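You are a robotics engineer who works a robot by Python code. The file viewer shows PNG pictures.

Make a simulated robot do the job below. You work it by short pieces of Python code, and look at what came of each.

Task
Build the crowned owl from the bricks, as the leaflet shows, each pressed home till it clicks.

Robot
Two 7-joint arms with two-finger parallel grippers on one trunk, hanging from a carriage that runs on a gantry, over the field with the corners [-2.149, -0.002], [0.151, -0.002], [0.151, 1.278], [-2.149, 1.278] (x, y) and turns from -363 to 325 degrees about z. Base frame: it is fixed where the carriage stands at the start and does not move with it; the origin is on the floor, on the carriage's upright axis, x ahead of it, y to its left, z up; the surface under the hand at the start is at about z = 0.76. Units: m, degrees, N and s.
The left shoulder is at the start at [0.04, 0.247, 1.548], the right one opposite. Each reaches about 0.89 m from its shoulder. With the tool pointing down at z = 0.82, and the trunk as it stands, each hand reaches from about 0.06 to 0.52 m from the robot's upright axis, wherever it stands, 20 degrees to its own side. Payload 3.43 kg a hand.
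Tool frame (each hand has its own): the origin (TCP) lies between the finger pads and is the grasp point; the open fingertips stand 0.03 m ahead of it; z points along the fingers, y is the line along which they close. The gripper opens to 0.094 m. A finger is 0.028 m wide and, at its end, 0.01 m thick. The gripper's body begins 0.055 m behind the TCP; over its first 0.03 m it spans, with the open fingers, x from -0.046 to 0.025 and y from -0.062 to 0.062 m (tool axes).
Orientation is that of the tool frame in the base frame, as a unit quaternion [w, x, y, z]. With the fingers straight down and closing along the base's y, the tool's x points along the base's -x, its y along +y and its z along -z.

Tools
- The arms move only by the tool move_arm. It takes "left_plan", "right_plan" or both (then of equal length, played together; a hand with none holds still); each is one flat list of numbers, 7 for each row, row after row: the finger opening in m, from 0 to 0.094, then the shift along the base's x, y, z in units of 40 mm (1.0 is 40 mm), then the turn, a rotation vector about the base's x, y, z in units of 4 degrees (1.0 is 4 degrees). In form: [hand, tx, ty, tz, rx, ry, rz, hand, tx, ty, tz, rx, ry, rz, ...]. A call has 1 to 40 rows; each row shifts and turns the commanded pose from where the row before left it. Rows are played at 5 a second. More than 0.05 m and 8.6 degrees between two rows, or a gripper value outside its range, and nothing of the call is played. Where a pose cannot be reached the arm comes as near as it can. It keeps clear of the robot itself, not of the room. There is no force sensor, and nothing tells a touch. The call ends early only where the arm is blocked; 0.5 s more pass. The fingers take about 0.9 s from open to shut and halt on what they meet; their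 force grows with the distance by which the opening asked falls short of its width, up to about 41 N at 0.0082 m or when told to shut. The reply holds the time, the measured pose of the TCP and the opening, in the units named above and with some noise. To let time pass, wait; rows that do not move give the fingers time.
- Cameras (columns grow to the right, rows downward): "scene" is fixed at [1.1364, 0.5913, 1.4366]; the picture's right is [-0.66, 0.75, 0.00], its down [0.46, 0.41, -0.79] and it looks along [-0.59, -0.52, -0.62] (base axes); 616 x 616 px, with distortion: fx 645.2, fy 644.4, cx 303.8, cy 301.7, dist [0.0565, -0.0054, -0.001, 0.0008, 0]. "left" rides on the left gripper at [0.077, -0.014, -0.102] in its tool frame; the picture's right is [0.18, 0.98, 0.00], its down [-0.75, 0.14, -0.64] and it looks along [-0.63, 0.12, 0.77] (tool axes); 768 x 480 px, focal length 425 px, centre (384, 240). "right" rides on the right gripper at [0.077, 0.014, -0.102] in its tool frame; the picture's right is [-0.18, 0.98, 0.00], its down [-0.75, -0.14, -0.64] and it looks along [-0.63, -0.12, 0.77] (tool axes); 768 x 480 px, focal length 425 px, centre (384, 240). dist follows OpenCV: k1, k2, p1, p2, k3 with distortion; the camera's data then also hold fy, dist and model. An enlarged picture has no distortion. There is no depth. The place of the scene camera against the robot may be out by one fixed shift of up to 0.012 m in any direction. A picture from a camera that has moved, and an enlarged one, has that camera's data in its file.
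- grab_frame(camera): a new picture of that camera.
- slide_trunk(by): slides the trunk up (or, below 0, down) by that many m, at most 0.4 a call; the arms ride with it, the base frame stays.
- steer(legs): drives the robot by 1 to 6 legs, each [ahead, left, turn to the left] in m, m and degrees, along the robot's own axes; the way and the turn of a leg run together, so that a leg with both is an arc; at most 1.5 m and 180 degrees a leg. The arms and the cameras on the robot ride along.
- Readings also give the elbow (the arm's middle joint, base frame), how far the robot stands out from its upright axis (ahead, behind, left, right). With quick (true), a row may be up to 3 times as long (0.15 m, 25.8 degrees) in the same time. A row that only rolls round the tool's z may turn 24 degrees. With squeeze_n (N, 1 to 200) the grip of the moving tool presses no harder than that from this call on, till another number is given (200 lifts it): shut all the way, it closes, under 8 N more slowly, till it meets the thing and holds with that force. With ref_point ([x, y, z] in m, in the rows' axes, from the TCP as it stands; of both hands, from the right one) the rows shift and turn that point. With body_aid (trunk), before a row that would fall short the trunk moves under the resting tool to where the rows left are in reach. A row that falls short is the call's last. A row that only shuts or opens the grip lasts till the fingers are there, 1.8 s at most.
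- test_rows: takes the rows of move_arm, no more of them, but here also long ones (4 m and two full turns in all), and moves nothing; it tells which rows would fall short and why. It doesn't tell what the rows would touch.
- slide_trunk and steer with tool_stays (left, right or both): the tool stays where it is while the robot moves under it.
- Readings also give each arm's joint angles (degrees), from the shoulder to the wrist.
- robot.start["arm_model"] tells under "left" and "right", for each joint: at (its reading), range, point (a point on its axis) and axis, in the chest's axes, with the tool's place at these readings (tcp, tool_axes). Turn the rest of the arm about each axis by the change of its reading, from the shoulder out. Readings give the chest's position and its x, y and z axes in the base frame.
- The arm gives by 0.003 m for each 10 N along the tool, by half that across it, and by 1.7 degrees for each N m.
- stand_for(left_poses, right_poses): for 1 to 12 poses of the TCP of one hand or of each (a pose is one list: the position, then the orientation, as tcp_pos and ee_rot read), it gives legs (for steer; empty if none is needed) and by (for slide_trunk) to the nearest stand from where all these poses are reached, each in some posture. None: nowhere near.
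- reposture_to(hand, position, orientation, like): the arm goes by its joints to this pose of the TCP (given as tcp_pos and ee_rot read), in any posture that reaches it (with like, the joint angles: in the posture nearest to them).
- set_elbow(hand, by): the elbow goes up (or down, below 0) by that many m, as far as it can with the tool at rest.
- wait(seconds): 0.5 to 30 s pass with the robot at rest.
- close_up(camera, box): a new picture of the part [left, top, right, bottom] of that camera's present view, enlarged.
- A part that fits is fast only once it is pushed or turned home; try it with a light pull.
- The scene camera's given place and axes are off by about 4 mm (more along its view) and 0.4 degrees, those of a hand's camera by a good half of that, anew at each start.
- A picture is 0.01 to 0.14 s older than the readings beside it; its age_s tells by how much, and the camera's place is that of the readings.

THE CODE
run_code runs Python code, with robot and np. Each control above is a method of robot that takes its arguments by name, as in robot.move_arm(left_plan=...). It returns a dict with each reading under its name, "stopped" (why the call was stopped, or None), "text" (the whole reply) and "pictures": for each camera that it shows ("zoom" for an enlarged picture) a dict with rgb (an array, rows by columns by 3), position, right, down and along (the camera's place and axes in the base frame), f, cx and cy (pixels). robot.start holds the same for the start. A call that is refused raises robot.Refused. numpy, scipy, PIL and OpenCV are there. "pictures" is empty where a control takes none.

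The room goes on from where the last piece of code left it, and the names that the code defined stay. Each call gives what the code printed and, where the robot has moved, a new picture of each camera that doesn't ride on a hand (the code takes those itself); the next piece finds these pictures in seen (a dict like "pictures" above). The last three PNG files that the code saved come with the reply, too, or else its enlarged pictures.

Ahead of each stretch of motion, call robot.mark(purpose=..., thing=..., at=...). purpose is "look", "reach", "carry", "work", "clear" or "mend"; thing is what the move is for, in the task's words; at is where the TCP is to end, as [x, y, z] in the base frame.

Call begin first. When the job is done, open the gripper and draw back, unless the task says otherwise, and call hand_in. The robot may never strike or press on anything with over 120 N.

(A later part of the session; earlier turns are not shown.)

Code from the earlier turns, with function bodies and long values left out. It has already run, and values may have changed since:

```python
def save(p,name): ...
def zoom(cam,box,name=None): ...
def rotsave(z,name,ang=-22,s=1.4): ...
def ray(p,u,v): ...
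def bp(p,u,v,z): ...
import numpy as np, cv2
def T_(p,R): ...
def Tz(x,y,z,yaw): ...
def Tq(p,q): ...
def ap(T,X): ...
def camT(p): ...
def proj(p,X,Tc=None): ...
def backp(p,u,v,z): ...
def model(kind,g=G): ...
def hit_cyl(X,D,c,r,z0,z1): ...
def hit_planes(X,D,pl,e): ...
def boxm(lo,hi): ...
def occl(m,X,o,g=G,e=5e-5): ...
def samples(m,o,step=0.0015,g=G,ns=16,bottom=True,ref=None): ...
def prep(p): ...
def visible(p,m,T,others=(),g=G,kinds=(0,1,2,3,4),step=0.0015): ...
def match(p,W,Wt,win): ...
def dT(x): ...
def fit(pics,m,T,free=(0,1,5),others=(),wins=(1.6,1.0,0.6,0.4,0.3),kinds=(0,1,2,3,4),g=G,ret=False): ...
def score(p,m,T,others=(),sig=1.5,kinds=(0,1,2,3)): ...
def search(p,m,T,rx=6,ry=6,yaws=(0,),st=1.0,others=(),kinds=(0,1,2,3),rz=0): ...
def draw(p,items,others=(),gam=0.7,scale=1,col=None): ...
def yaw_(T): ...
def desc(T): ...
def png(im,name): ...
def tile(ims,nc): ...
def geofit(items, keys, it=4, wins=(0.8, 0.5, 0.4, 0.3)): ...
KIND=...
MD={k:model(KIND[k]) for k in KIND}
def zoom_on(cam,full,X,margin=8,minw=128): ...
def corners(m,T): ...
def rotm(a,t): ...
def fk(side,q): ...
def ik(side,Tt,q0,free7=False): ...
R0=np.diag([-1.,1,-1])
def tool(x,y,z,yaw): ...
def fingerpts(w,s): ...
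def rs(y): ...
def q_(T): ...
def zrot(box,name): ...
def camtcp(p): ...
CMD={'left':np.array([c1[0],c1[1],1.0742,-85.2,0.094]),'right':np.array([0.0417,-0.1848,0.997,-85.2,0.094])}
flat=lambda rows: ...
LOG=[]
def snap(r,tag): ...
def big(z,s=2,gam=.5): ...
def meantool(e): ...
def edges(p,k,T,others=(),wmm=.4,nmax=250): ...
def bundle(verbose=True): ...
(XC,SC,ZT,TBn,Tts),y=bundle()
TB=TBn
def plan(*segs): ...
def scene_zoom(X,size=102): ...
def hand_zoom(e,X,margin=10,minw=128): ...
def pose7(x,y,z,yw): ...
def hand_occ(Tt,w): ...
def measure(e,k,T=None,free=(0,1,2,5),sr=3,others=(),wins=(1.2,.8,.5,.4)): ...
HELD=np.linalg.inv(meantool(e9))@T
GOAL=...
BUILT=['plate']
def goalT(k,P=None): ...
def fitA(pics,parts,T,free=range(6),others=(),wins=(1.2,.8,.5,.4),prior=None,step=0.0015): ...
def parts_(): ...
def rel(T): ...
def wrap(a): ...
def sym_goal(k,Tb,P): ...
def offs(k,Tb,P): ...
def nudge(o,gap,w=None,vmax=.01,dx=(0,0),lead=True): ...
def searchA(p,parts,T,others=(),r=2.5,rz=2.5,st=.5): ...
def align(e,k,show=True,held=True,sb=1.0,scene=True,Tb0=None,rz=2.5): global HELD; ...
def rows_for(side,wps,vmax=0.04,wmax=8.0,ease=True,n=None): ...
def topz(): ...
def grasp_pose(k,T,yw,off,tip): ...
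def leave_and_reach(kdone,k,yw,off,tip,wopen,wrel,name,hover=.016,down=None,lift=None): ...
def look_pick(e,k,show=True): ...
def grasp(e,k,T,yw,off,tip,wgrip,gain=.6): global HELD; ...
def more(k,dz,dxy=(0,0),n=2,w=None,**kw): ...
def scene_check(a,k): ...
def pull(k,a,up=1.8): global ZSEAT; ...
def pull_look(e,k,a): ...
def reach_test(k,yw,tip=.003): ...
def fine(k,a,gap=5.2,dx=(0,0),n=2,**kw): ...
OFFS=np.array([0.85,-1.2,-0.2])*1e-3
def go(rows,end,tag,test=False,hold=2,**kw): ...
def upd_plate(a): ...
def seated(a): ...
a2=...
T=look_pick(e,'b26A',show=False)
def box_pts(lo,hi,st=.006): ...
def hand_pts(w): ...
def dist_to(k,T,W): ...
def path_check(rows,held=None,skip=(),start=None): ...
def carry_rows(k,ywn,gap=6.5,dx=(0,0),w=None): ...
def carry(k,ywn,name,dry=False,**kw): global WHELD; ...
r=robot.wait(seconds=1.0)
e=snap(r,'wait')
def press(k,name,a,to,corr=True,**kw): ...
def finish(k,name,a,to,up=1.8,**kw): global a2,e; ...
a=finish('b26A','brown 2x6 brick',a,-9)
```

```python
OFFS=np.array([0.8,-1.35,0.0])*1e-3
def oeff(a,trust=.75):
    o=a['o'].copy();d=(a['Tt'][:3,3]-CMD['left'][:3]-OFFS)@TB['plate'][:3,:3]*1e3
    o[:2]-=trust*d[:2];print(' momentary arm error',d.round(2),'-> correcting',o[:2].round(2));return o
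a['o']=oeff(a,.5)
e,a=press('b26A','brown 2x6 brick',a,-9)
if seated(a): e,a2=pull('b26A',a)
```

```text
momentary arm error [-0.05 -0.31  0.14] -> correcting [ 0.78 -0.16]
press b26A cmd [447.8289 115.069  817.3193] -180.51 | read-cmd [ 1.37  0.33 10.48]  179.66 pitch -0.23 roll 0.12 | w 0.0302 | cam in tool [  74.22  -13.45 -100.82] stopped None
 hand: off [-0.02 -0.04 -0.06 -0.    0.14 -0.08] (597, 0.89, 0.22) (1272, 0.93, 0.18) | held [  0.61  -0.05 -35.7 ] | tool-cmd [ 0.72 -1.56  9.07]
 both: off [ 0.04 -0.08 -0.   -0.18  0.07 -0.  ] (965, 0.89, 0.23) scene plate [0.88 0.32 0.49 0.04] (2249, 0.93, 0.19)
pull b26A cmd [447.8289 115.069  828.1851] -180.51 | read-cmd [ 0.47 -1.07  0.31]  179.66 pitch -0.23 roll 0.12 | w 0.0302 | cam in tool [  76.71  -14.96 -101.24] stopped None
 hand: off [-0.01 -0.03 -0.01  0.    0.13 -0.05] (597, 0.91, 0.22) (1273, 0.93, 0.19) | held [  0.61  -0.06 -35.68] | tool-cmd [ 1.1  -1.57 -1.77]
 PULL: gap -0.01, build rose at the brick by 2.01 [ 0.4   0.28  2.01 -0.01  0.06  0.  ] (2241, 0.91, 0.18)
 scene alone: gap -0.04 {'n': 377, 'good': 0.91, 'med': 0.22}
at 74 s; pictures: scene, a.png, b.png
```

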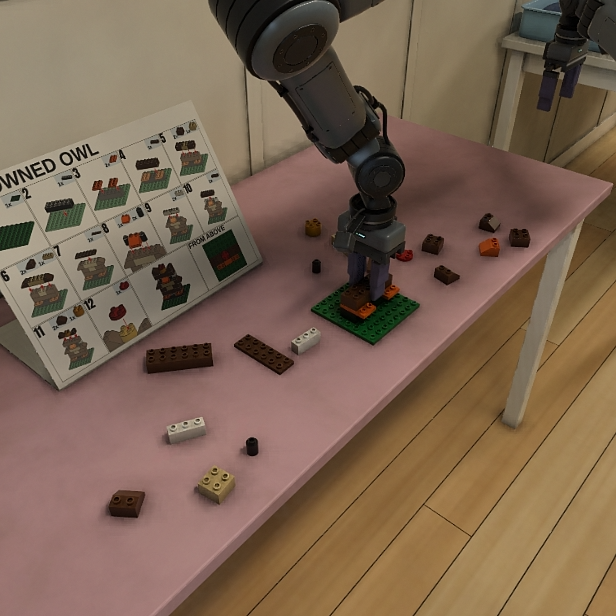

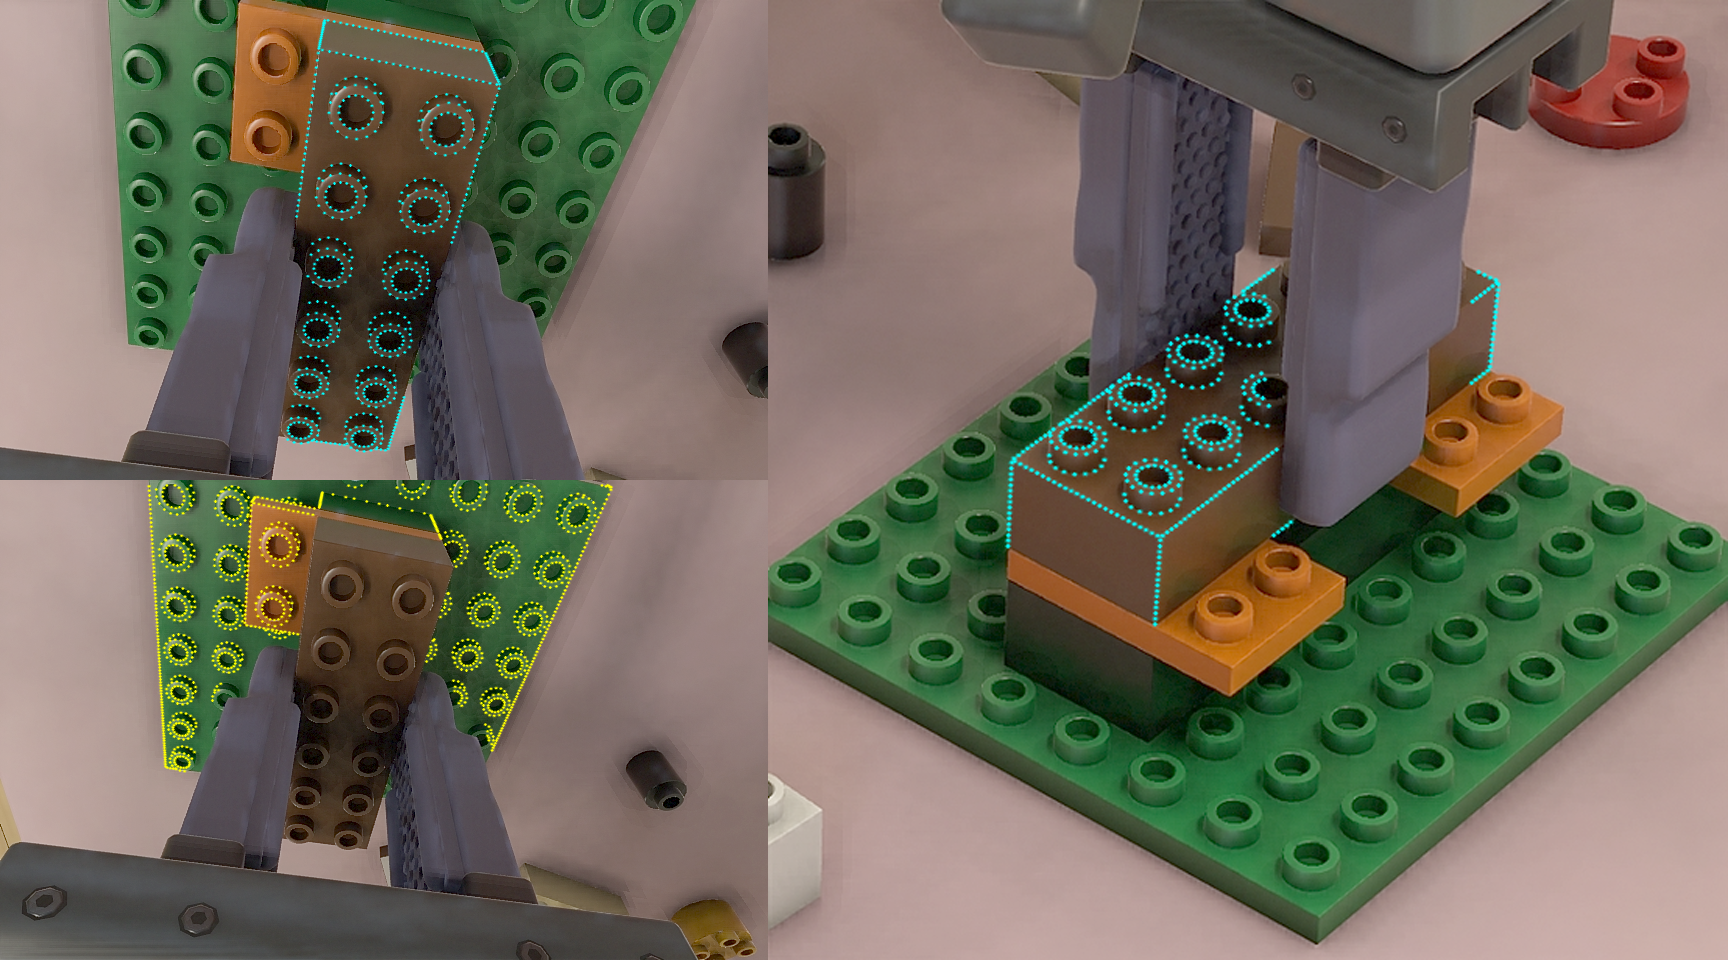

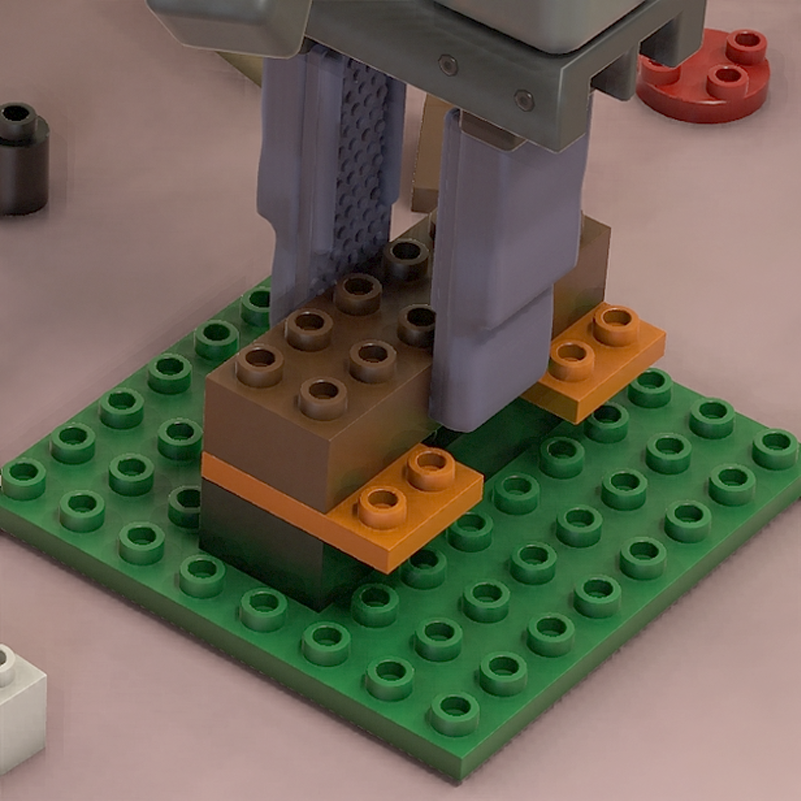

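```python
BUILT.append('b26A');OFFS=np.array([0.8,-1.45,0.0])*1e-3
def leave_and_reach(kdone,k,yw,off,tip,wopen,wrel,name,hover=.024,down=None,dry=False):
    c=CMD['left'].copy();g=grasp_pose(k,TB[k],yw,off,tip);g[:3]-=OFFS
    segs=[]
    if down is not None: segs.append(([[c[0],c[1],down,c[3],c[4]]],dict(n=1)))
    segs.append(wrel)
    r1,end1=plan(*segs);keep=CMD['left'].copy();CMD['left']=end1.copy()
    zt=max(topz()+.03+.014,ZT+.03+.04);zf=ZT+.03+.045;P=TB['plate']
    d=g[:2]-c[:2];L=np.linalg.norm(d);u=d/L;dy=yw-c[3];out=L
    for s in np.linspace(0,L,60):
        if np.linalg.norm(c[:2]+u*s-P[:2,3])>.10: out=s;break
    out=np.clip(out,.03,L*.85)
    wp=[[c[0],c[1],zt-.006,c[3],wrel],[*(c[:2]+u*out),zt+.003,c[3]+dy*np.clip(out/L,.25,.75),wopen],[*(g[:2]-u*.003),max(zf+.008,g[2]+hover+.018),yw,wopen],[g[0],g[1],g[2]+hover,yw,wopen]]
    r2,end2=plan((wp,dict(vmax=.04)));print(path_check(r2));CMD['left']=keep
    t=robot.test_rows(left_plan=flat(r1+r2))['text']
    if dry: return print(t)
    if 'every row' not in t: raise RuntimeError(t)
    robot.mark(purpose='clear',thing=kdone,at=[float(c[0]),float(c[1]),float(zt)])
    robot.move_arm(left_plan=flat(r1));CMD['left']=end1.copy()
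    robot.mark(purpose='reach',thing=name,at=[float(v) for v in g[:3]])
    e=go(r2,end2,'over '+k,hold=1);print(e['q'],e['r']['left_elbow'])
    return e
def grasp(e,k,T,yw,off,tip,wgrip,gain=.7):
    global HELD
    Tt=meantool(e);c=CMD['left'].copy();g=grasp_pose(k,T,yw,off,tip)
    full=c[:3]+g[:3]-Tt[:3,3];nom=grasp_pose(k,TB[k],yw,off,tip)[:3]-OFFS
    p=gain*full+(1-gain)*nom;p[2]=.25*full[2]+.75*(nom[2]-.0001)
    ywc=yw+(wrap(yaw_(T)-yaw_(TB[k]))+.5*wrap(c[3]-yaw_(Tt@T_([0,0,0],R0))) if KIND[k][1]>1 else 0)
    e2=go(*plan(([[p[0],p[1],p[2]+.7*(c[2]-p[2]),ywc,c[4]],[*p,ywc,c[4]]],dict(n=4)),wgrip),'grip '+k)
    in_hand(e2,k,T,off);return e2
def in_hand(e2,k,T,off):
    global HELD
    Tt2=meantool(e2);Hh=np.linalg.inv(Tt2)@T;tcpb=ap(Hh,[off[0],off[1],0]);Hh[1,3]-=tcpb[1];T0=Tt2@Hh
    z=hand_zoom(e2,corners(MD[k],T0));z['occ']=hand_occ(Tt2,e2['w']);one=[(MD[k],np.eye(4))]
    T1=searchA(z,one,T0,r=2,rz=2,st=.4)
    fr=[0,1,2,3,4,5] if KIND[k][1]>1 else [0,1,2,3,4]
    T1,info,_=fitA([z],one,T1,[f for f in fr if f not in(3,4)],wins=(1,.7,.5));T1,info,_=fitA([z],one,T1,fr,wins=(.6,.5,.4,.3))
    HELD=np.linalg.inv(Tt2)@T1;e2['hinfo']=info
    print(' held',desc(T_([0,0,0],R0)@HELD),info)
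    png(np.hstack([draw(z,[(MD[k],T1)],gam=.55),cv2.resize(big(scene_zoom(T1[:3,3]+[0,0,.01]),1,.6),(480,480))]),'c.png')
def fetch(kdone,k,yw,off,tip,wopen,wrel,wgrip,name,down='seat',hover=.024,gain=.7):
    global T
    e=leave_and_reach(kdone,k,yw,off,tip,wopen,wrel,name,down=ZSEAT if down=='seat' else down,hover=hover)
    T=look_pick(e,k,show=False)
    assert np.linalg.norm(T[:3,3]-TB[k][:3,3])<.004
    return grasp(e,k,T,yw,off,tip,wgrip,gain)
def finish(k,name,a,to,up=1.5,**kw):
    global e,a2
    if not a['ok']: print('FIT NOT OK');return a
    a['o']=oeff(a,.75)
    if abs(a['o'][:2]).max()>1.5 or a['o'][2]>9:
        e,a=fine(k,a);a['o']=oeff(a,.4)
        if not a['ok'] or abs(a['o'][:2]).max()>1.0: print('STILL OFF');return a
    e,a=press(k,name,a,to,**kw)
    if seated(a):
        if up: e,a2=pull(k,a,up)
    else: print('NOT SEATED')
    return a
e=fetch('brown 2x6 brick','tan22',yaw_(TB['tan22'])-180,(0,0),.004,.048,.048,.025,'tan 2x2 brick')
```

```text
b26A:8 b26A:13 b26A:15 - - - - - - - - - tan22:19 tan22:12
over tan22 cmd [847.2086 189.7503 816.7491] -170.68 | read-cmd [-1.31 -0.35  0.75]  -170.60 pitch -0.01 roll 0.11 | w 0.0483 | cam in tool [  76.86  -12.91 -101.04] stopped None
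[40.3, 87.1, -116.3, 73.1, -14.5, 14.2, 9.3] [0.7308, 0.263, 1.3427]
 seen xyz(mm) 846.33 189.08 759.14 yaw 9.31 pitch 0.00 roll 0.00 {'n': 295, 'good': 0.75, 'med': 0.49} | map diff [-1.53  1.05  0.39 -0.01] | in tool [ -0.56  -0.19 -57.93]
grip tan22 cmd [847.5483 189.8902 792.6926] -170.74 | read-cmd [ 0.05 -0.49  0.71]  -170.60 pitch 0.00 roll 0.00 | w 0.0313 | cam in tool [  76.38  -13.2  -101.8 ] stopped None
 held xyz(mm) 0.52 0.02 -34.04 yaw -179.93 pitch 0.02 roll -0.12 {'n': 241, 'good': 0.71, 'med': 0.44}
at 80 s; pictures: scene, c.png
```

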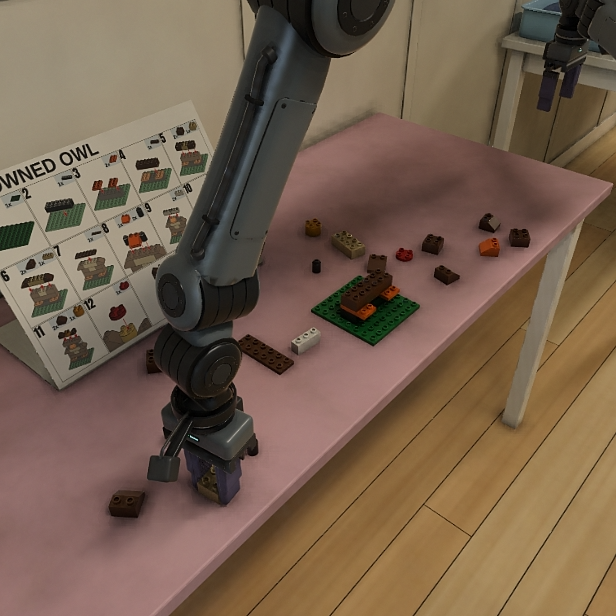

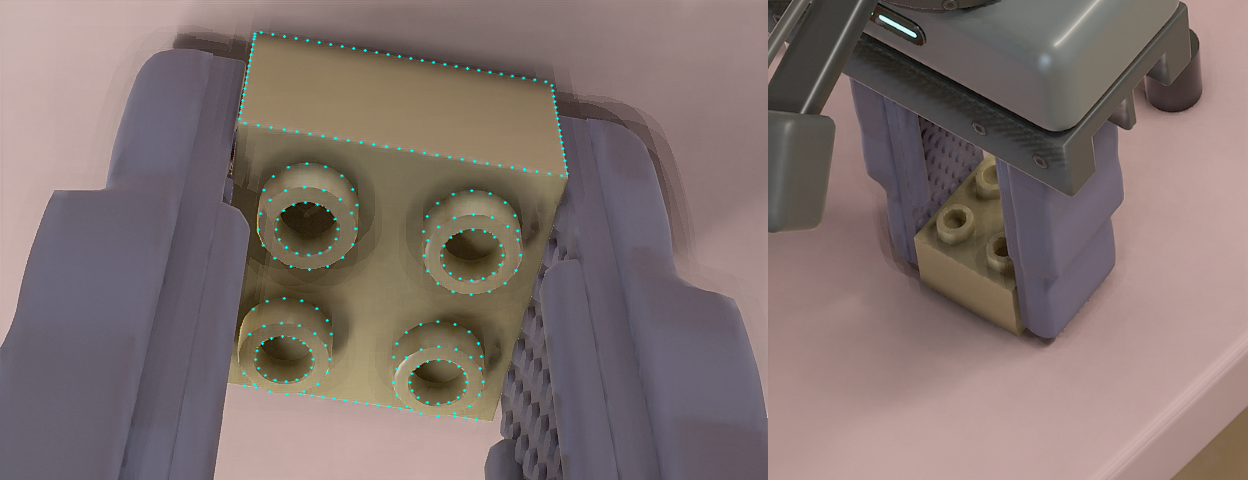

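```python
e,a=carry('tan22',-180,'tan 2x2 brick')
a=finish('tan22','tan 2x2 brick',a,-4.5)
```

```text
- - - - - - - - - - - b26A:17 b26A:15 b26A:7 b26A:2
tan22 over place cmd [447.9585 114.9906 850.4885] -180.38 | read-cmd [ 0.24 -0.19  0.71]  179.54 pitch 0.12 roll 0.23 | w 0.0313 | cam in tool [  75.89  -14.5  -101.31] stopped None
[53.6, 67.0, -111.5, 121.0, -43.8, -38.0, 42.0] [0.6917, 0.159, 1.2845]
 hand: off [ 0.08 -0.48  6.73 -0.08  0.08 -0.31] (241, 0.76, 0.34) (1625, 0.94, 0.2) | held [  0.43  -0.06 -33.87] | tool-cmd [ 0.68 -1.94  0.06]
 both: off [ 0.11 -0.47  6.74 -0.06 -0.07 -0.33] (410, 0.8, 0.33) scene plate [0.85 1.12 0.66 0.06] (2759, 0.93, 0.19)
 momentary arm error [0.06 0.16 0.06] -> correcting [ 0.05 -0.59]
press tan22 cmd [447.912  115.5817 839.2535] -180.06 | read-cmd [-0.31 -0.98  5.45]  179.89 pitch 0.23 roll 0.23 | w 0.0313 | cam in tool [  76.68  -13.85 -101.35] stopped None
 hand: off [-0.21  0.   -0.04 -0.07  0.17  0.02] (241, 0.76, 0.37) (1624, 0.93, 0.2) | held [  0.49  -0.06 -33.86] | tool-cmd [ 0.66 -1.38  4.52]
 both: off [-0.14 -0.01  0.06 -0.11  0.1   0.05] (402, 0.78, 0.4) scene plate [0.92 0.08 0.68 0.13] (2701, 0.93, 0.2)
pull tan22 cmd [447.912  115.5817 845.2709] -180.06 | read-cmd [-0.21 -0.38 -0.77]  -180.00 pitch 0.11 roll 0.23 | w 0.0313 | cam in tool [  77.    -13.99 -102.4 ] stopped None
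 hand: off [-0.17  0.    0.02 -0.08  0.16  0.04] (241, 0.77, 0.35) (1622, 0.93, 0.2) | held [  0.47  -0.06 -33.85] | tool-cmd [ 0.9  -1.77 -1.46]
 PULL: gap 0.02, build rose at the brick by 1.31 [-0.39  0.6   1.31  0.04  0.03  0.05] (2700, 0.94, 0.19)
 scene alone: gap 0.1 {'n': 177, 'good': 0.81, 'med': 0.39}
at 87 s; pictures: scene, a.png, b.png
```

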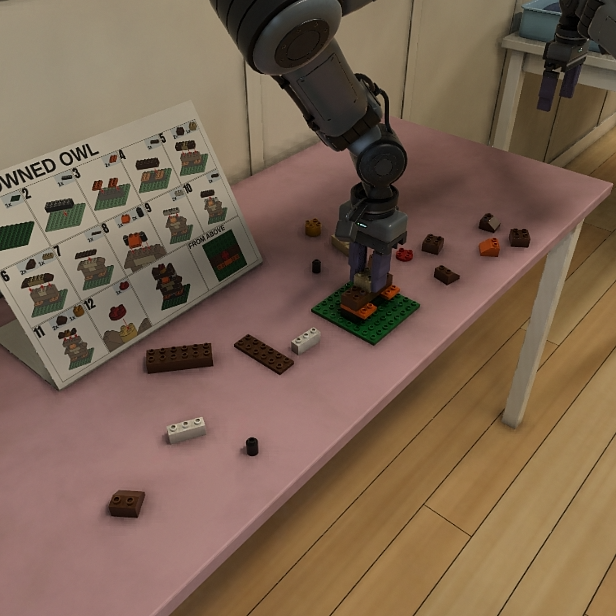

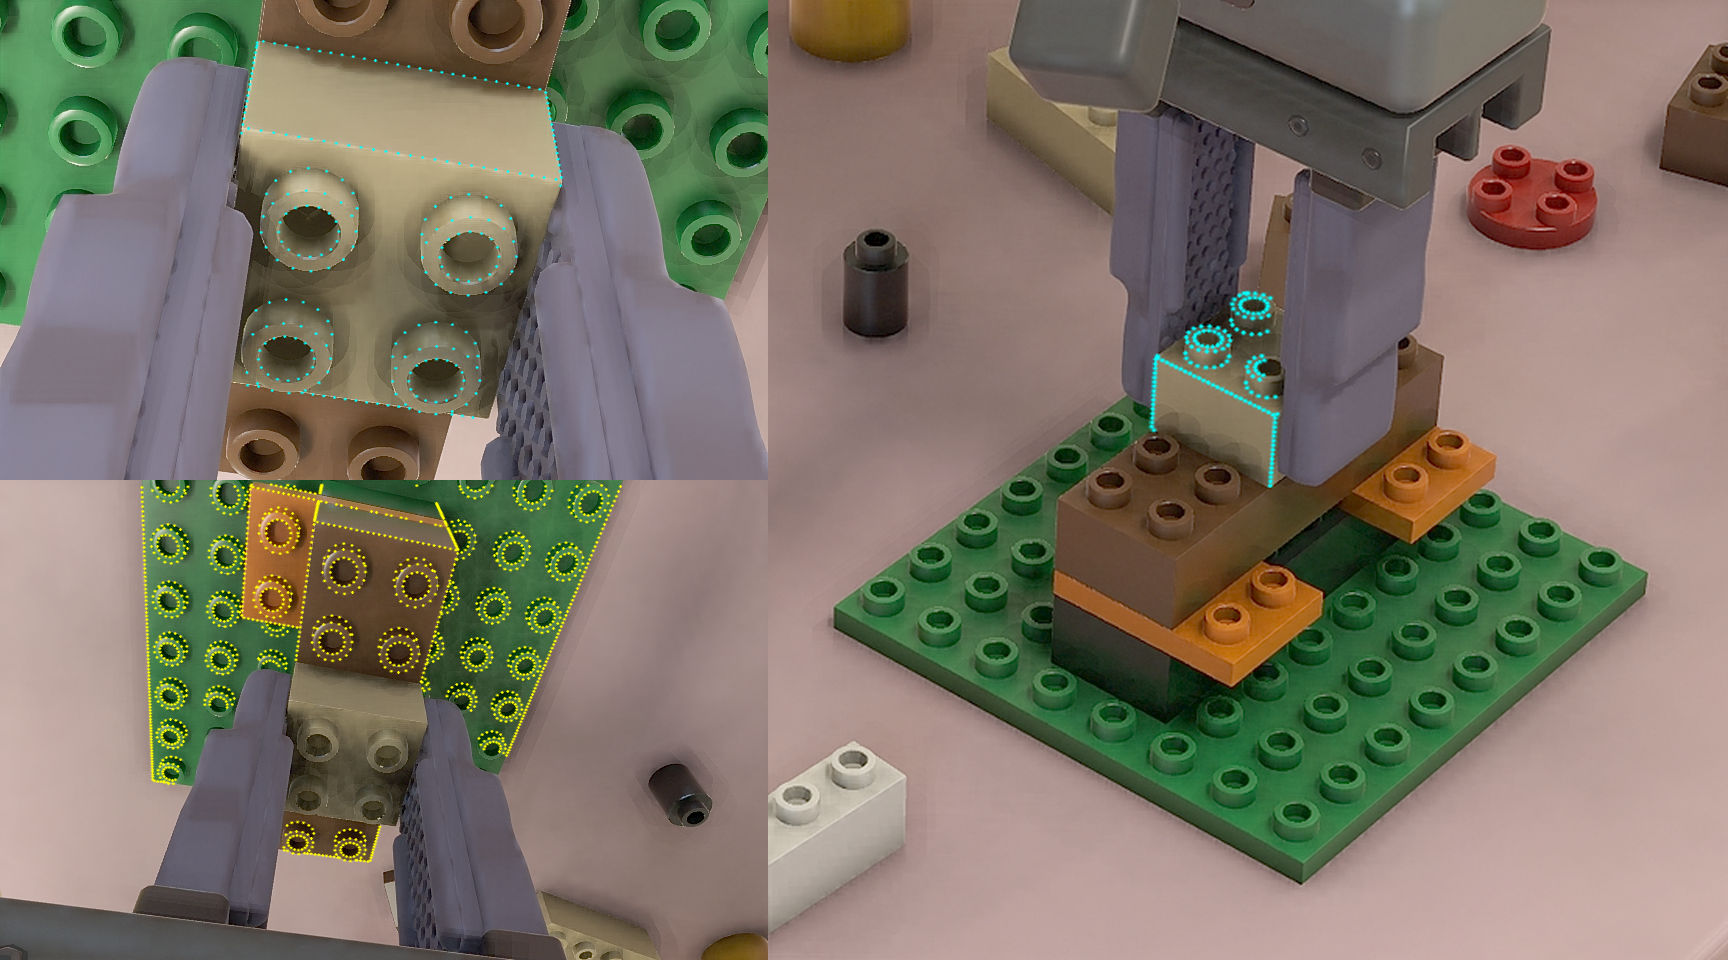

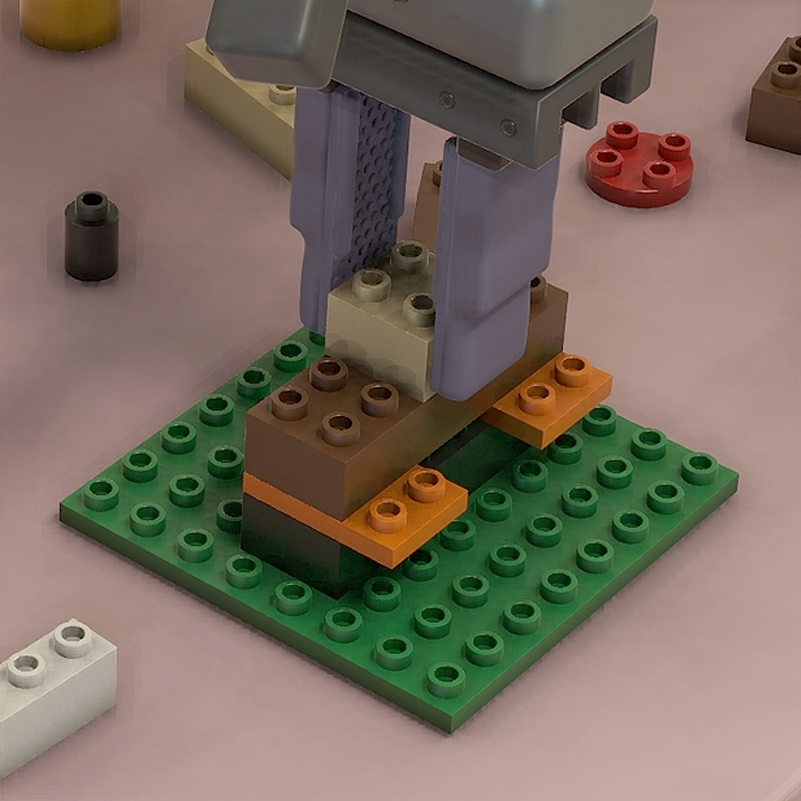

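```python
BUILT.append('tan22')
e=fetch('tan 2x2 brick','b22B',yaw_(TB['b22B'])-180,(0,0),.004,.048,.048,.025,'brown 2x2 brick')
```

```text
tan22:8 tan22:14 - - - - - b22B:18 b22B:12
over b22B cmd [219.9837  99.4863 816.7491] -166.19 | read-cmd [ 0.22  1.01 -0.05]  -166.22 pitch 0.07 roll 0.35 | w 0.048 | cam in tool [  76.51  -13.59 -100.29] stopped None
[50.3, 23.7, -106.6, 103.6, -64.7, -43.0, 91.5] [0.4928, 0.0451, 1.1753]
 seen xyz(mm) 219.81 98.36 758.66 yaw 13.68 pitch 0.00 roll 0.00 {'n': 326, 'good': 0.83, 'med': 0.32} | map diff [-0.87  0.55 -0.09 -0.13] | in tool [  0.57   1.6  -57.25]
grip b22B cmd [219.928   98.1047 792.8635] -166.29 | read-cmd [ 0.77 -0.4   0.74]  -166.22 pitch -0.04 roll 0.34 | w 0.0308 | cam in tool [  75.48  -15.67 -101.35] stopped None
 held xyz(mm) -0.45 -0.02 -33.95 yaw 179.99 pitch 0.17 roll 0.25 {'n': 240, 'good': 0.78, 'med': 0.37}
at 92 s; pictures: scene, c.png
```

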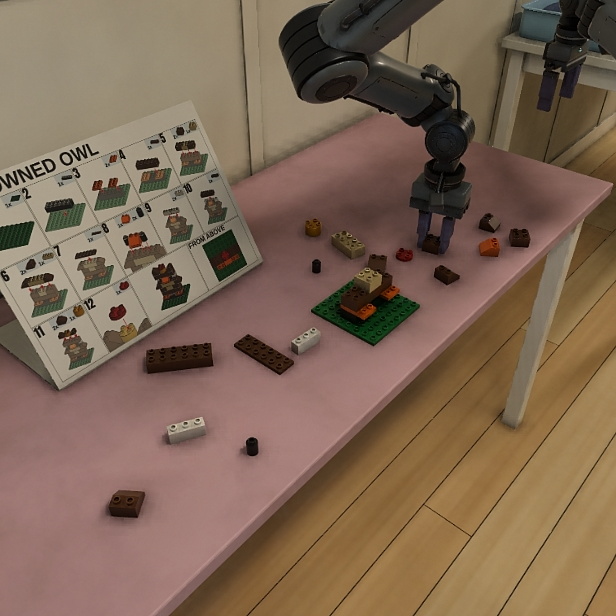

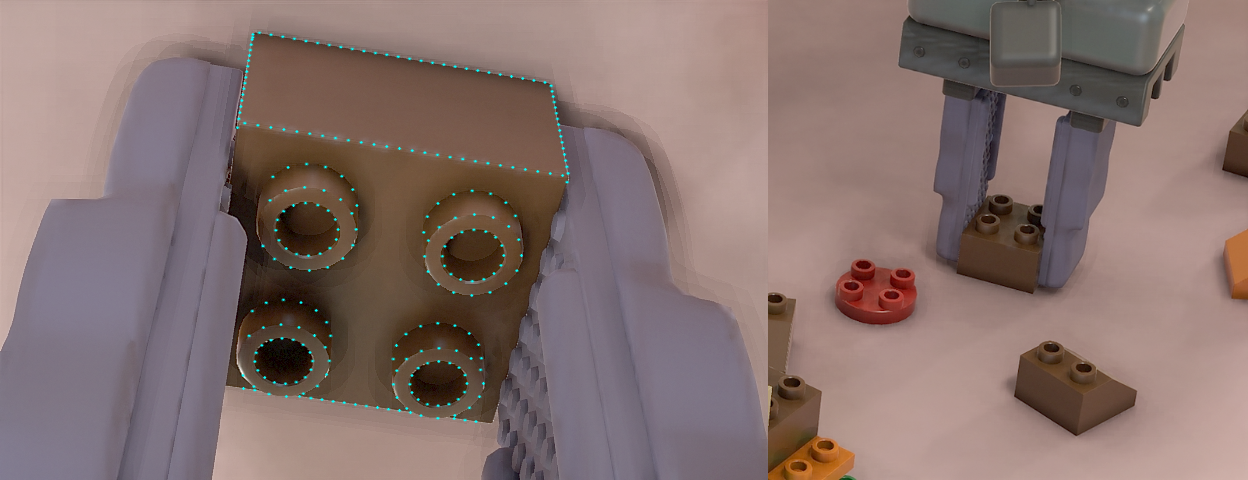

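```python
e,a=carry('b22B',-180,'brown 2x2 brick',dx=(-2.5,0),gap=7)
a=finish('b22B','brown 2x2 brick',a,-4.5)
```

```text
- - - - - - tan22:16 tan22:3 b26A:3
b22B over place cmd [412.8829 115.2735 850.8966] -180.1 | read-cmd [1.02 1.23 0.  ]  -179.89 pitch -0.11 roll 0.23 | w 0.0308 | cam in tool [  76.22  -13.04 -101.31] stopped None
[53.0, 61.2, -110.7, 121.5, -47.5, -41.0, 49.7] [0.6744, 0.1363, 1.2674]
 hand: off [-1.91  0.48  5.6  -0.09  0.1   0.21] (215, 0.74, 0.33) (1358, 0.94, 0.17) | held [ -0.63   0.02 -33.76] | tool-cmd [ 1.21 -0.79 -1.59]
 both: off [-1.96  0.5   5.59 -0.09  0.18  0.16] (364, 0.77, 0.35) scene plate [0.48 0.92 0.78 0.06] (3031, 0.94, 0.19)
 momentary arm error [ 0.1   0.99 -1.59] -> correcting [-2.01 -0.26]
fine b22B cmd [414.8935 115.5277 850.5027] -180.28 | read-cmd [ 0.31  0.57 -0.3 ]  179.77 pitch 0.00 roll 0.23 | w 0.0308 | cam in tool [  76.15  -13.1  -101.25] stopped None
 hand: off [ 0.07  0.28  6.73 -0.14  0.06 -0.24] (213, 0.77, 0.31) (1405, 0.94, 0.16) | held [ -0.67   0.03 -33.74] | tool-cmd [ 0.83 -0.9  -0.08]
 both: off [ 0.04  0.29  6.72 -0.19  0.06 -0.21] (354, 0.71, 0.42) scene plate [0.76 0.53 0.75 0.  ] (3032, 0.93, 0.2)
 momentary arm error [ 0.02  0.55 -0.08] -> correcting [0.05 0.07]
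press b22B cmd [414.848  115.4611 839.2734] -180.06 | read-cmd [ 0.15 -1.86  4.73]  179.66 pitch 0.12 roll 0.34 | w 0.0308 | cam in tool [  75.61  -15.04 -102.44] stopped None
 hand: off [-0.1  -0.1  -0.22 -0.1  -0.   -0.24] (196, 0.73, 0.32) (1394, 0.93, 0.18) | held [ -0.61  -0.02 -33.8 ] | tool-cmd [ 0.75 -1.22  4.26]
 both: off [ 0.01 -0.07 -0.08 -0.08 -0.05 -0.28] (304, 0.77, 0.34) scene plate [ 0.52  0.17  0.76 -0.06] (3016, 0.93, 0.2)
pull b22B cmd [414.848  115.4611 845.0305] -180.06 | read-cmd [-0.55  0.54 -0.33]  179.77 pitch 0.00 roll 0.34 | w 0.0308 | cam in tool [  77.44  -13.8  -101.98] stopped None
 hand: off [ 0.67  0.45  0.73  1.   -0.29 -0.52] (209, 0.62, 0.62) (1371, 0.94, 0.17) | held [ -1.37  -0.57 -32.89] | tool-cmd [ 0.5  -1.54 -1.46]
 PULL: gap 0.73, build rose at the brick by 0.81 [ 0.1   0.44  0.78  0.07  0.06 -0.02] (3016, 0.93, 0.19)
 scene alone: gap -0.02 {'n': 138, 'good': 0.82, 'med': 0.38}
at 98 s; pictures: scene, a.png, b.png
```

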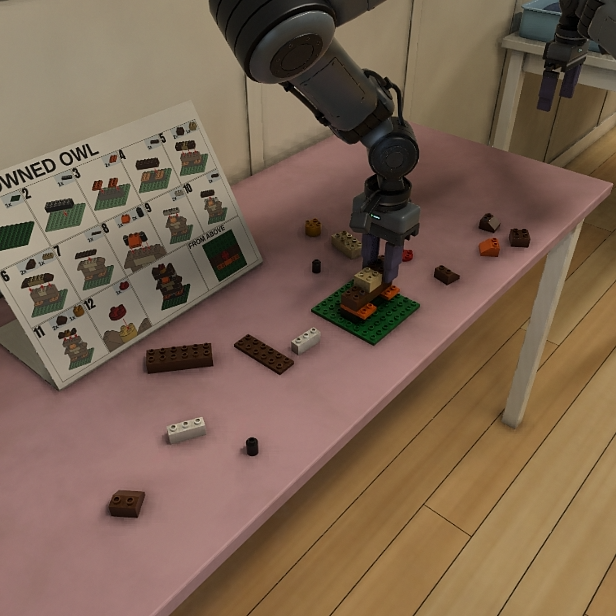

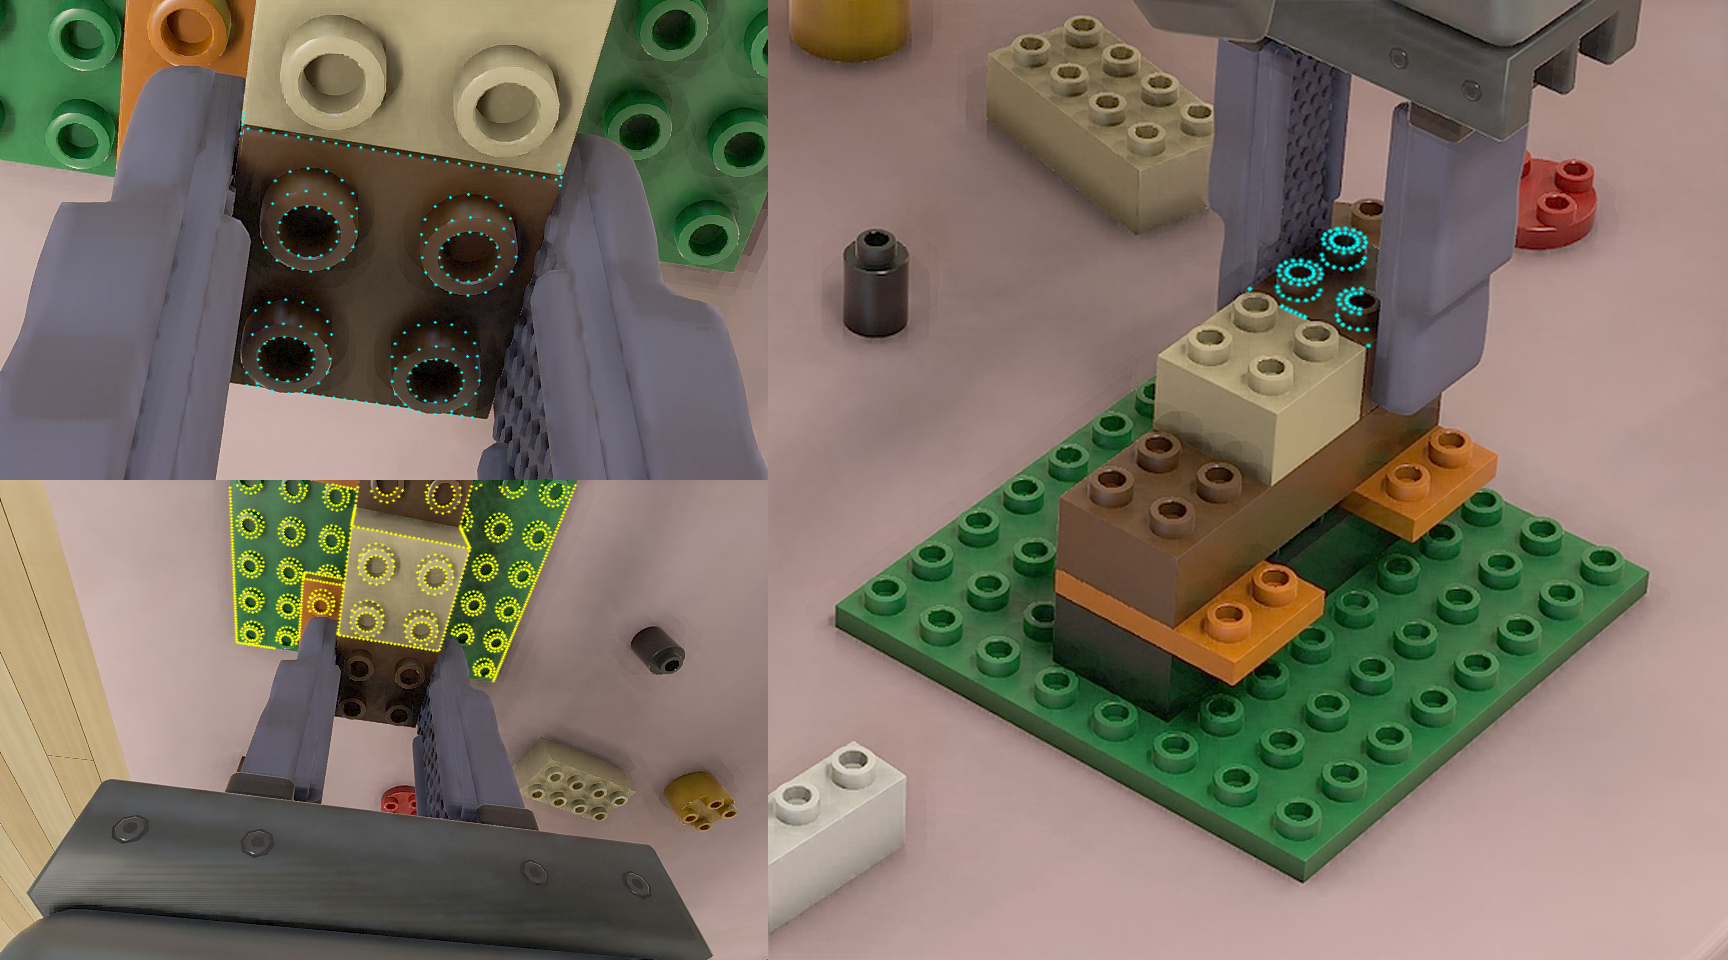

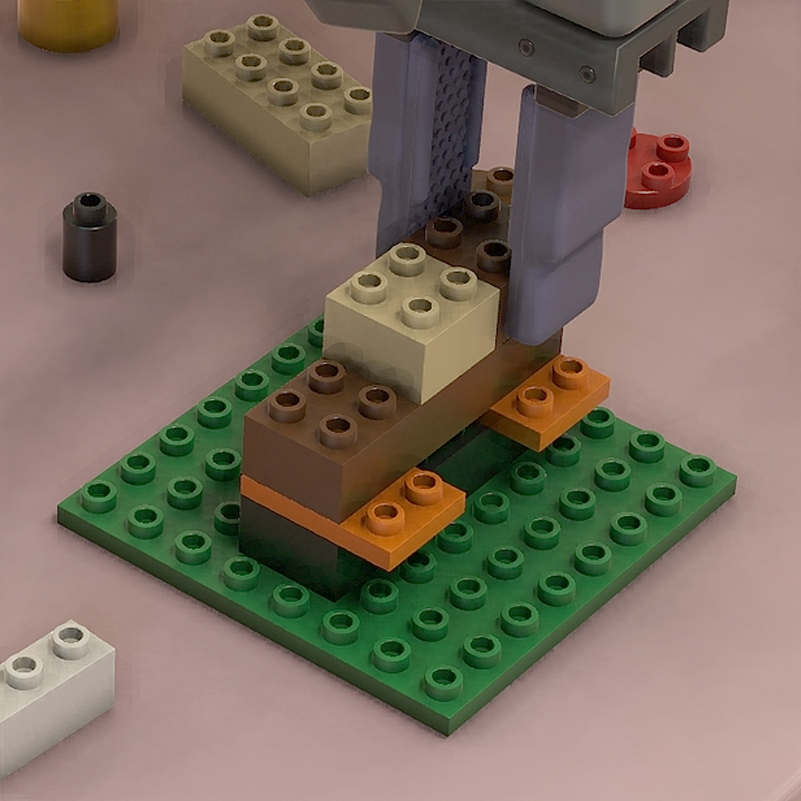

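```python
BUILT.append('b22B')
import inspect
def fit_held(zb,m,Tb,fr,near,sb):
    one=[(m,np.eye(4))];c=[fitA([zb],one,Tb,fr,others=near,wins=(.4,.3,.3,.25))[:2]]
    if sb:
        T1=searchA(zb,one,Tb,near,r=sb,rz=sb*2,st=sb/4);T1=fitA([zb],one,T1,(0,1,2),others=near,wins=(.5,.4))[0]
        c.append(fitA([zb],one,T1,fr,others=near,wins=(.6,.5,.3,.25))[:2])
    return max(c,key=lambda x:x[1]['good']+(.02 if x is c[0] else 0))
def align(e,k,show=True,held=True,sb=1.0,scene=True,Tb0=None,rz=2.5):
    global HELD
    Tt=meantool(e);w=e['w'];m=MD[k];P=TB['plate'];Tb=Tt@HELD if Tb0 is None else Tb0
    fr=[0,1,2,3,4,5] if KIND[k][1]>1 else [0,1,2,3,4]
    occ=hand_occ(Tt,w)
    zb=hand_zoom(e,corners(m,Tb),margin=12);zb['occ']=occ
    top=GOAL[k][2]
    zp=hand_zoom(e,np.vstack([corners(MD['plate'],P),corners(m,Tb)]),margin=0);zp['occ']=occ
    bl=[(mm,P@Tr) for mm,Tr in parts_()];one=[(m,np.eye(4))]
    Ph=searchA(zp,parts_(),P,[(m,Tb)],rz=rz)
    Ph,ip,ob=fitA([zp],parts_(),Ph,free=(0,1,2,5),others=[(m,Tb)],wins=(1,.7))
    Ph,ip,ob=fitA([zp],parts_(),Ph,others=[(m,Tb)],wins=(.8,.6,.5,.4))
    near=[(mm,Ph@Tr) for mm,Tr in parts_() if Tr[2,3]>top-.001]
    Tb,ib=fit_held(zb,m,Tb,fr,near,sb)
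    if held: HELD=np.linalg.inv(Tt)@Tb
    oh=offs(k,Tb,Ph);out=dict(oh=oh,o=oh,Ph=Ph,Tb=Tb,ok=ib['good']>.55 and ip['good']>.7)
    Ttrue=P@np.linalg.inv(Ph)@Tt;out['Tt']=Ttrue
    print(' hand: off',oh.round(2),tuple(ib.values()),tuple(ip.values()),'| held',rel(T_([0,0,0],R0)@np.linalg.inv(Tt)@Tb)[:3].round(2),'| tool-cmd',((Ttrue[:3,3]-e['cmd'][:3])*1e3).round(2))
    ims=[draw(zb,[(m,Tb)],others=near,gam=.55),draw(zp,[(mm,Ph@Tr) for mm,Tr in parts_()],others=[(m,Tb)],gam=.55,col=(255,255,0))] if show else []
    if scene:
        zs_=scene_zoom(P[:3,3]+[0,0,top/2+.01],size=102 if top<.05 else 128 if top<.1 else 150);Tb2=P@np.linalg.inv(Ph)@Tb;zs_['occ']=hand_occ(Ttrue,w)
        Ps=searchA(zs_,parts_(),P,[(m,Tb2)],r=2,rz=0)
        Ps,ips,_=fitA([zs_],parts_(),Ps,free=(0,1,2,5),others=[(m,Tb2)],wins=(1.2,.8,.5))
        zs2=dict(zs_);M=Ph@np.linalg.inv(Ps);zs2['T']=M@SC;zs2['occ']=occ
        Tj,ij,_=fitA([zb,zs2],one,Tb,fr,others=[(mm,Ph@Tr) for mm,Tr in parts_()[1:]],wins=(.7,.5,.4,.3))
        out.update(oj=offs(k,Tj,Ph),Ps=Ps,zs=zs_,Tj=Tj);out['o']=(oh+out['oj'])/2
        print(' both: off',out['oj'].round(2),tuple(ij.values()),'scene plate',rel(np.linalg.inv(P)@Ps).round(2)[[0,1,2,5]],tuple(ips.values()))
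        if show: ims.append(draw(zs2,[(m,Tj)],others=[(mm,Ph@Tr) for mm,Tr in parts_()],gam=.55))
    if show:
        im=np.vstack(ims[:2])
        if scene: im=np.hstack([im,cv2.resize(ims[2],(960,960),interpolation=cv2.INTER_CUBIC)])
        png(cv2.resize(im,None,fx=.75,fy=.75,interpolation=cv2.INTER_AREA),'a.png')
    return out
e=fetch('brown 2x2 brick','b22A',yaw_(TB['b22A'])-180,(0,0),.004,.048,.048,.025,'brown 2x2 brick')
```

```text
b22B:8 b22B:12 - - - - - - - - b22A:18 b22A:12
over b22A cmd [ 96.8656 209.9671 816.7491] -145.35 | read-cmd [-0.27 -1.67  2.45]  -145.56 pitch 0.19 roll 0.18 | w 0.0479 | cam in tool [  76.14  -15.11 -101.6 ] stopped None
[50.5, -5.7, -119.4, 95.4, -70.0, -41.3, 140.8] [0.3237, 0.0464, 1.164]
 seen xyz(mm) 96.36 208.23 759.58 yaw 34.83 pitch 0.00 roll 0.00 {'n': 295, 'good': 0.71, 'med': 0.36} | map diff [-1.23  0.51  0.83  0.18] | in tool [  0.04   0.19 -59.41]
grip b22A cmd [ 97.1324 209.7898 792.321 ] -145.06 | read-cmd [-0.53 -2.19  0.18]  -145.09 pitch -0.14 roll 0.44 | w 0.0311 | cam in tool [  77.96  -15.   -102.7 ] stopped None
 held xyz(mm) 0.28 -0.07 -33.59 yaw 179.96 pitch -0.19 roll 0.38 {'n': 239, 'good': 0.67, 'med': 0.46}
at 105 s; pictures: scene, c.png
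```

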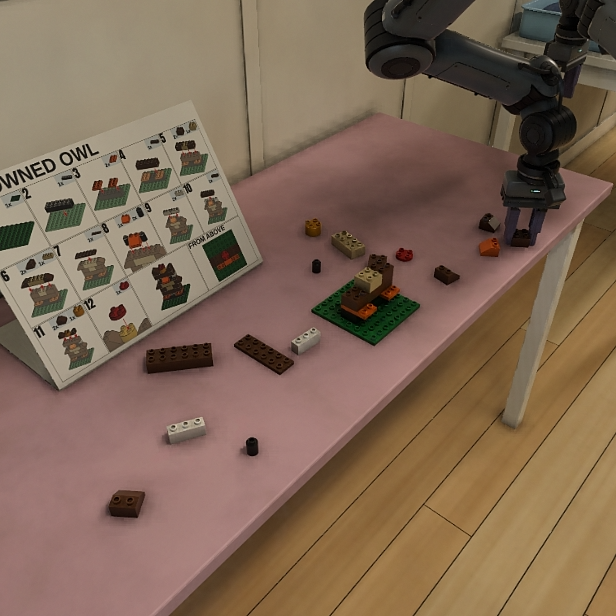

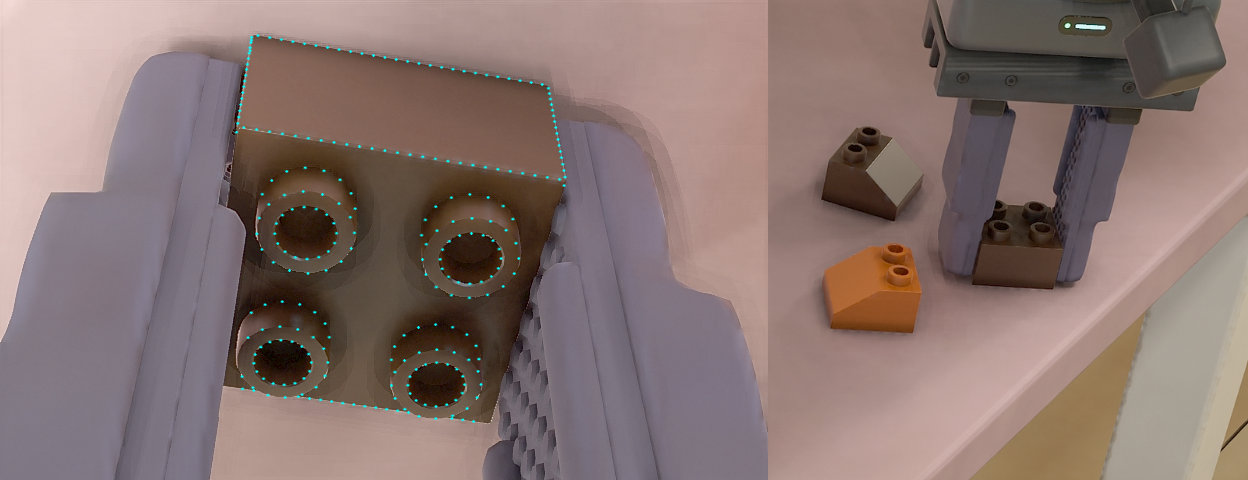

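```python
def carry_rows(k,ywn,gap=7,dx=(0,0),w=None):
    c=CMD['left'].copy();w=c[4] if w is None else w;P=TB['plate']
    Tb=tool(0,0,0,ywn+yaw_(P))@HELD;g=sym_goal(k,Tb,P);dy=wrap(yaw_(g)-yaw_(Tb));yw=ywn+yaw_(P)+dy
    assert abs(dy)<12,dy
    hb=(tool(0,0,0,yw)@HELD)[:3,3];p=g[:3,3]-hb-OFFS;ph=p+P[:3,:3]@np.array([dx[0],dx[1],gap])*1e-3
    zf=ZT+.04-hb[2];zt=max(topz()+.012-hb[2],zf,ph[2]+.012)
    d=ph[:2]-c[:2];L=np.linalg.norm(d);u=d/L;dyw=yw-c[3]
    Ds=.06+max(MD[k]['a'],.03)+.012;back=L
    for s in np.linspace(0,L,60):
        if np.linalg.norm(c[:2]+u*s-P[:2,3])<Ds: back=L-s;break
    wp=[[c[0],c[1],zf-.012,c[3],c[4]]]
    if L-back<.02: wp+=[[*(c[:2]+u*.004),zt-.004,c[3]+dyw*.25,w],[*(c[:2]+u*L*.5),zt+.008,c[3]+dyw*.65,w]]
    else: wp+=[[*(ph[:2]-u*back),zt+.004,c[3]+dyw*np.clip(1-back/L*.8,.5,.9),w]]
    if np.any(dx):
        wp+=[[*(ph[:2]-u*.006),zt+.003,yw,w],[*ph[:2],zt-.004,yw,w]]
        return plan((wp,dict(vmax=.04)),([[*ph,yw,w]],dict(n=3)))+(p,)
    wp+=[[*(ph[:2]-u*.002),zt,yw,w],[*ph,yw,w]]
    return plan((wp,dict(vmax=.04)))+(p,)
e,a=carry('b22A',-180,'brown 2x2 brick',dx=(3,0),gap=7)
a=finish('b22A','brown 2x2 brick',a,-4.5)
```

```text
oslope:19 - - - - - - - - b22B:16 tan22:16 tan22:15 tan22:12 tan22:11 tan22:6 tan22:3 b26A:3
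b22A over place cmd [482.5304 115.0865 850.5431] -180.08 | read-cmd [-0.53 -1.19  1.66]  180.00 pitch -0.23 roll 0.34 | w 0.0311 | cam in tool [  76.79  -14.89 -101.7 ] stopped None
[63.0, 70.8, -123.5, 120.2, -37.1, -33.8, 37.2] [0.7029, 0.1691, 1.3108]
 hand: off [ 2.88 -0.61  7.71  0.16  0.1  -0.27] (241, 0.73, 0.39) (1514, 0.93, 0.24) | held [  0.01  -0.09 -33.3 ] | tool-cmd [ 0.57 -1.92  0.42]
 both: off [ 2.96 -0.58  7.81  0.2  -0.02 -0.29] (411, 0.78, 0.37) scene plate [0.28 0.88 0.69 0.36] (2602, 0.94, 0.19)
 momentary arm error [-0.66  0.14  0.42] -> correcting [ 3.42 -0.7 ]
fine b22A cmd [479.1112 115.7708 847.9811] -179.79 | read-cmd [-0.41 -0.77  1.52]  180.00 pitch 0.00 roll 0.34 | w 0.0311 | cam in tool [  77.9   -13.6  -100.58] stopped None
 hand: off [-0.19 -0.1   5.29  0.15  0.21 -0.29] (242, 0.79, 0.36) (1551, 0.93, 0.26) | held [  0.    -0.1  -33.22] | tool-cmd [ 0.46 -1.51  0.47]
 both: off [-0.11 -0.06  5.37  0.19  0.07 -0.32] (409, 0.8, 0.4) scene plate [ 0.73  0.5   0.71 -0.  ] (2577, 0.93, 0.2)
 momentary arm error [-0.34 -0.06  0.47] -> correcting [-0.01 -0.06]
press b22A cmd [479.1253 115.8292 838.1513] -179.49 | read-cmd [ 1.27 -1.53  5.25]  -179.66 pitch -0.23 roll 0.11 | w 0.0311 | cam in tool [  75.98  -13.84 -102.33] stopped None
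 hand: off [-0.04  0.   -0.11  0.05  0.34  0.08] (239, 0.76, 0.34) (1490, 0.92, 0.24) | held [  0.07  -0.06 -33.21] | tool-cmd [ 0.67 -1.49  4.89]
 both: off [0.09 0.05 0.04 0.1  0.17 0.04] (408, 0.79, 0.45) scene plate [ 1.01 -0.35  0.65  0.08] (2511, 0.92, 0.2)
pull b22A cmd [479.1253 115.8292 844.5439] -179.49 | read-cmd [ 1.17 -1.53 -1.04]  -179.66 pitch -0.11 roll 0.11 | w 0.0311 | cam in tool [  75.98  -13.84 -102.28] stopped None
 hand: off [-0.08 -0.   -0.09  0.09  0.33  0.04] (240, 0.8, 0.34) (1493, 0.92, 0.25) | held [  0.1   -0.06 -33.22] | tool-cmd [ 0.99 -2.27 -1.46]
 PULL: gap -0.09, build rose at the brick by 0.18 [ 0.11  0.04  0.15 -0.01 -0.05  0.  ] (2524, 0.93, 0.2)
 scene alone: gap 0.06 {'n': 186, 'good': 0.87, 'med': 0.24}
at 112 s; pictures: scene, a.png, b.png
```

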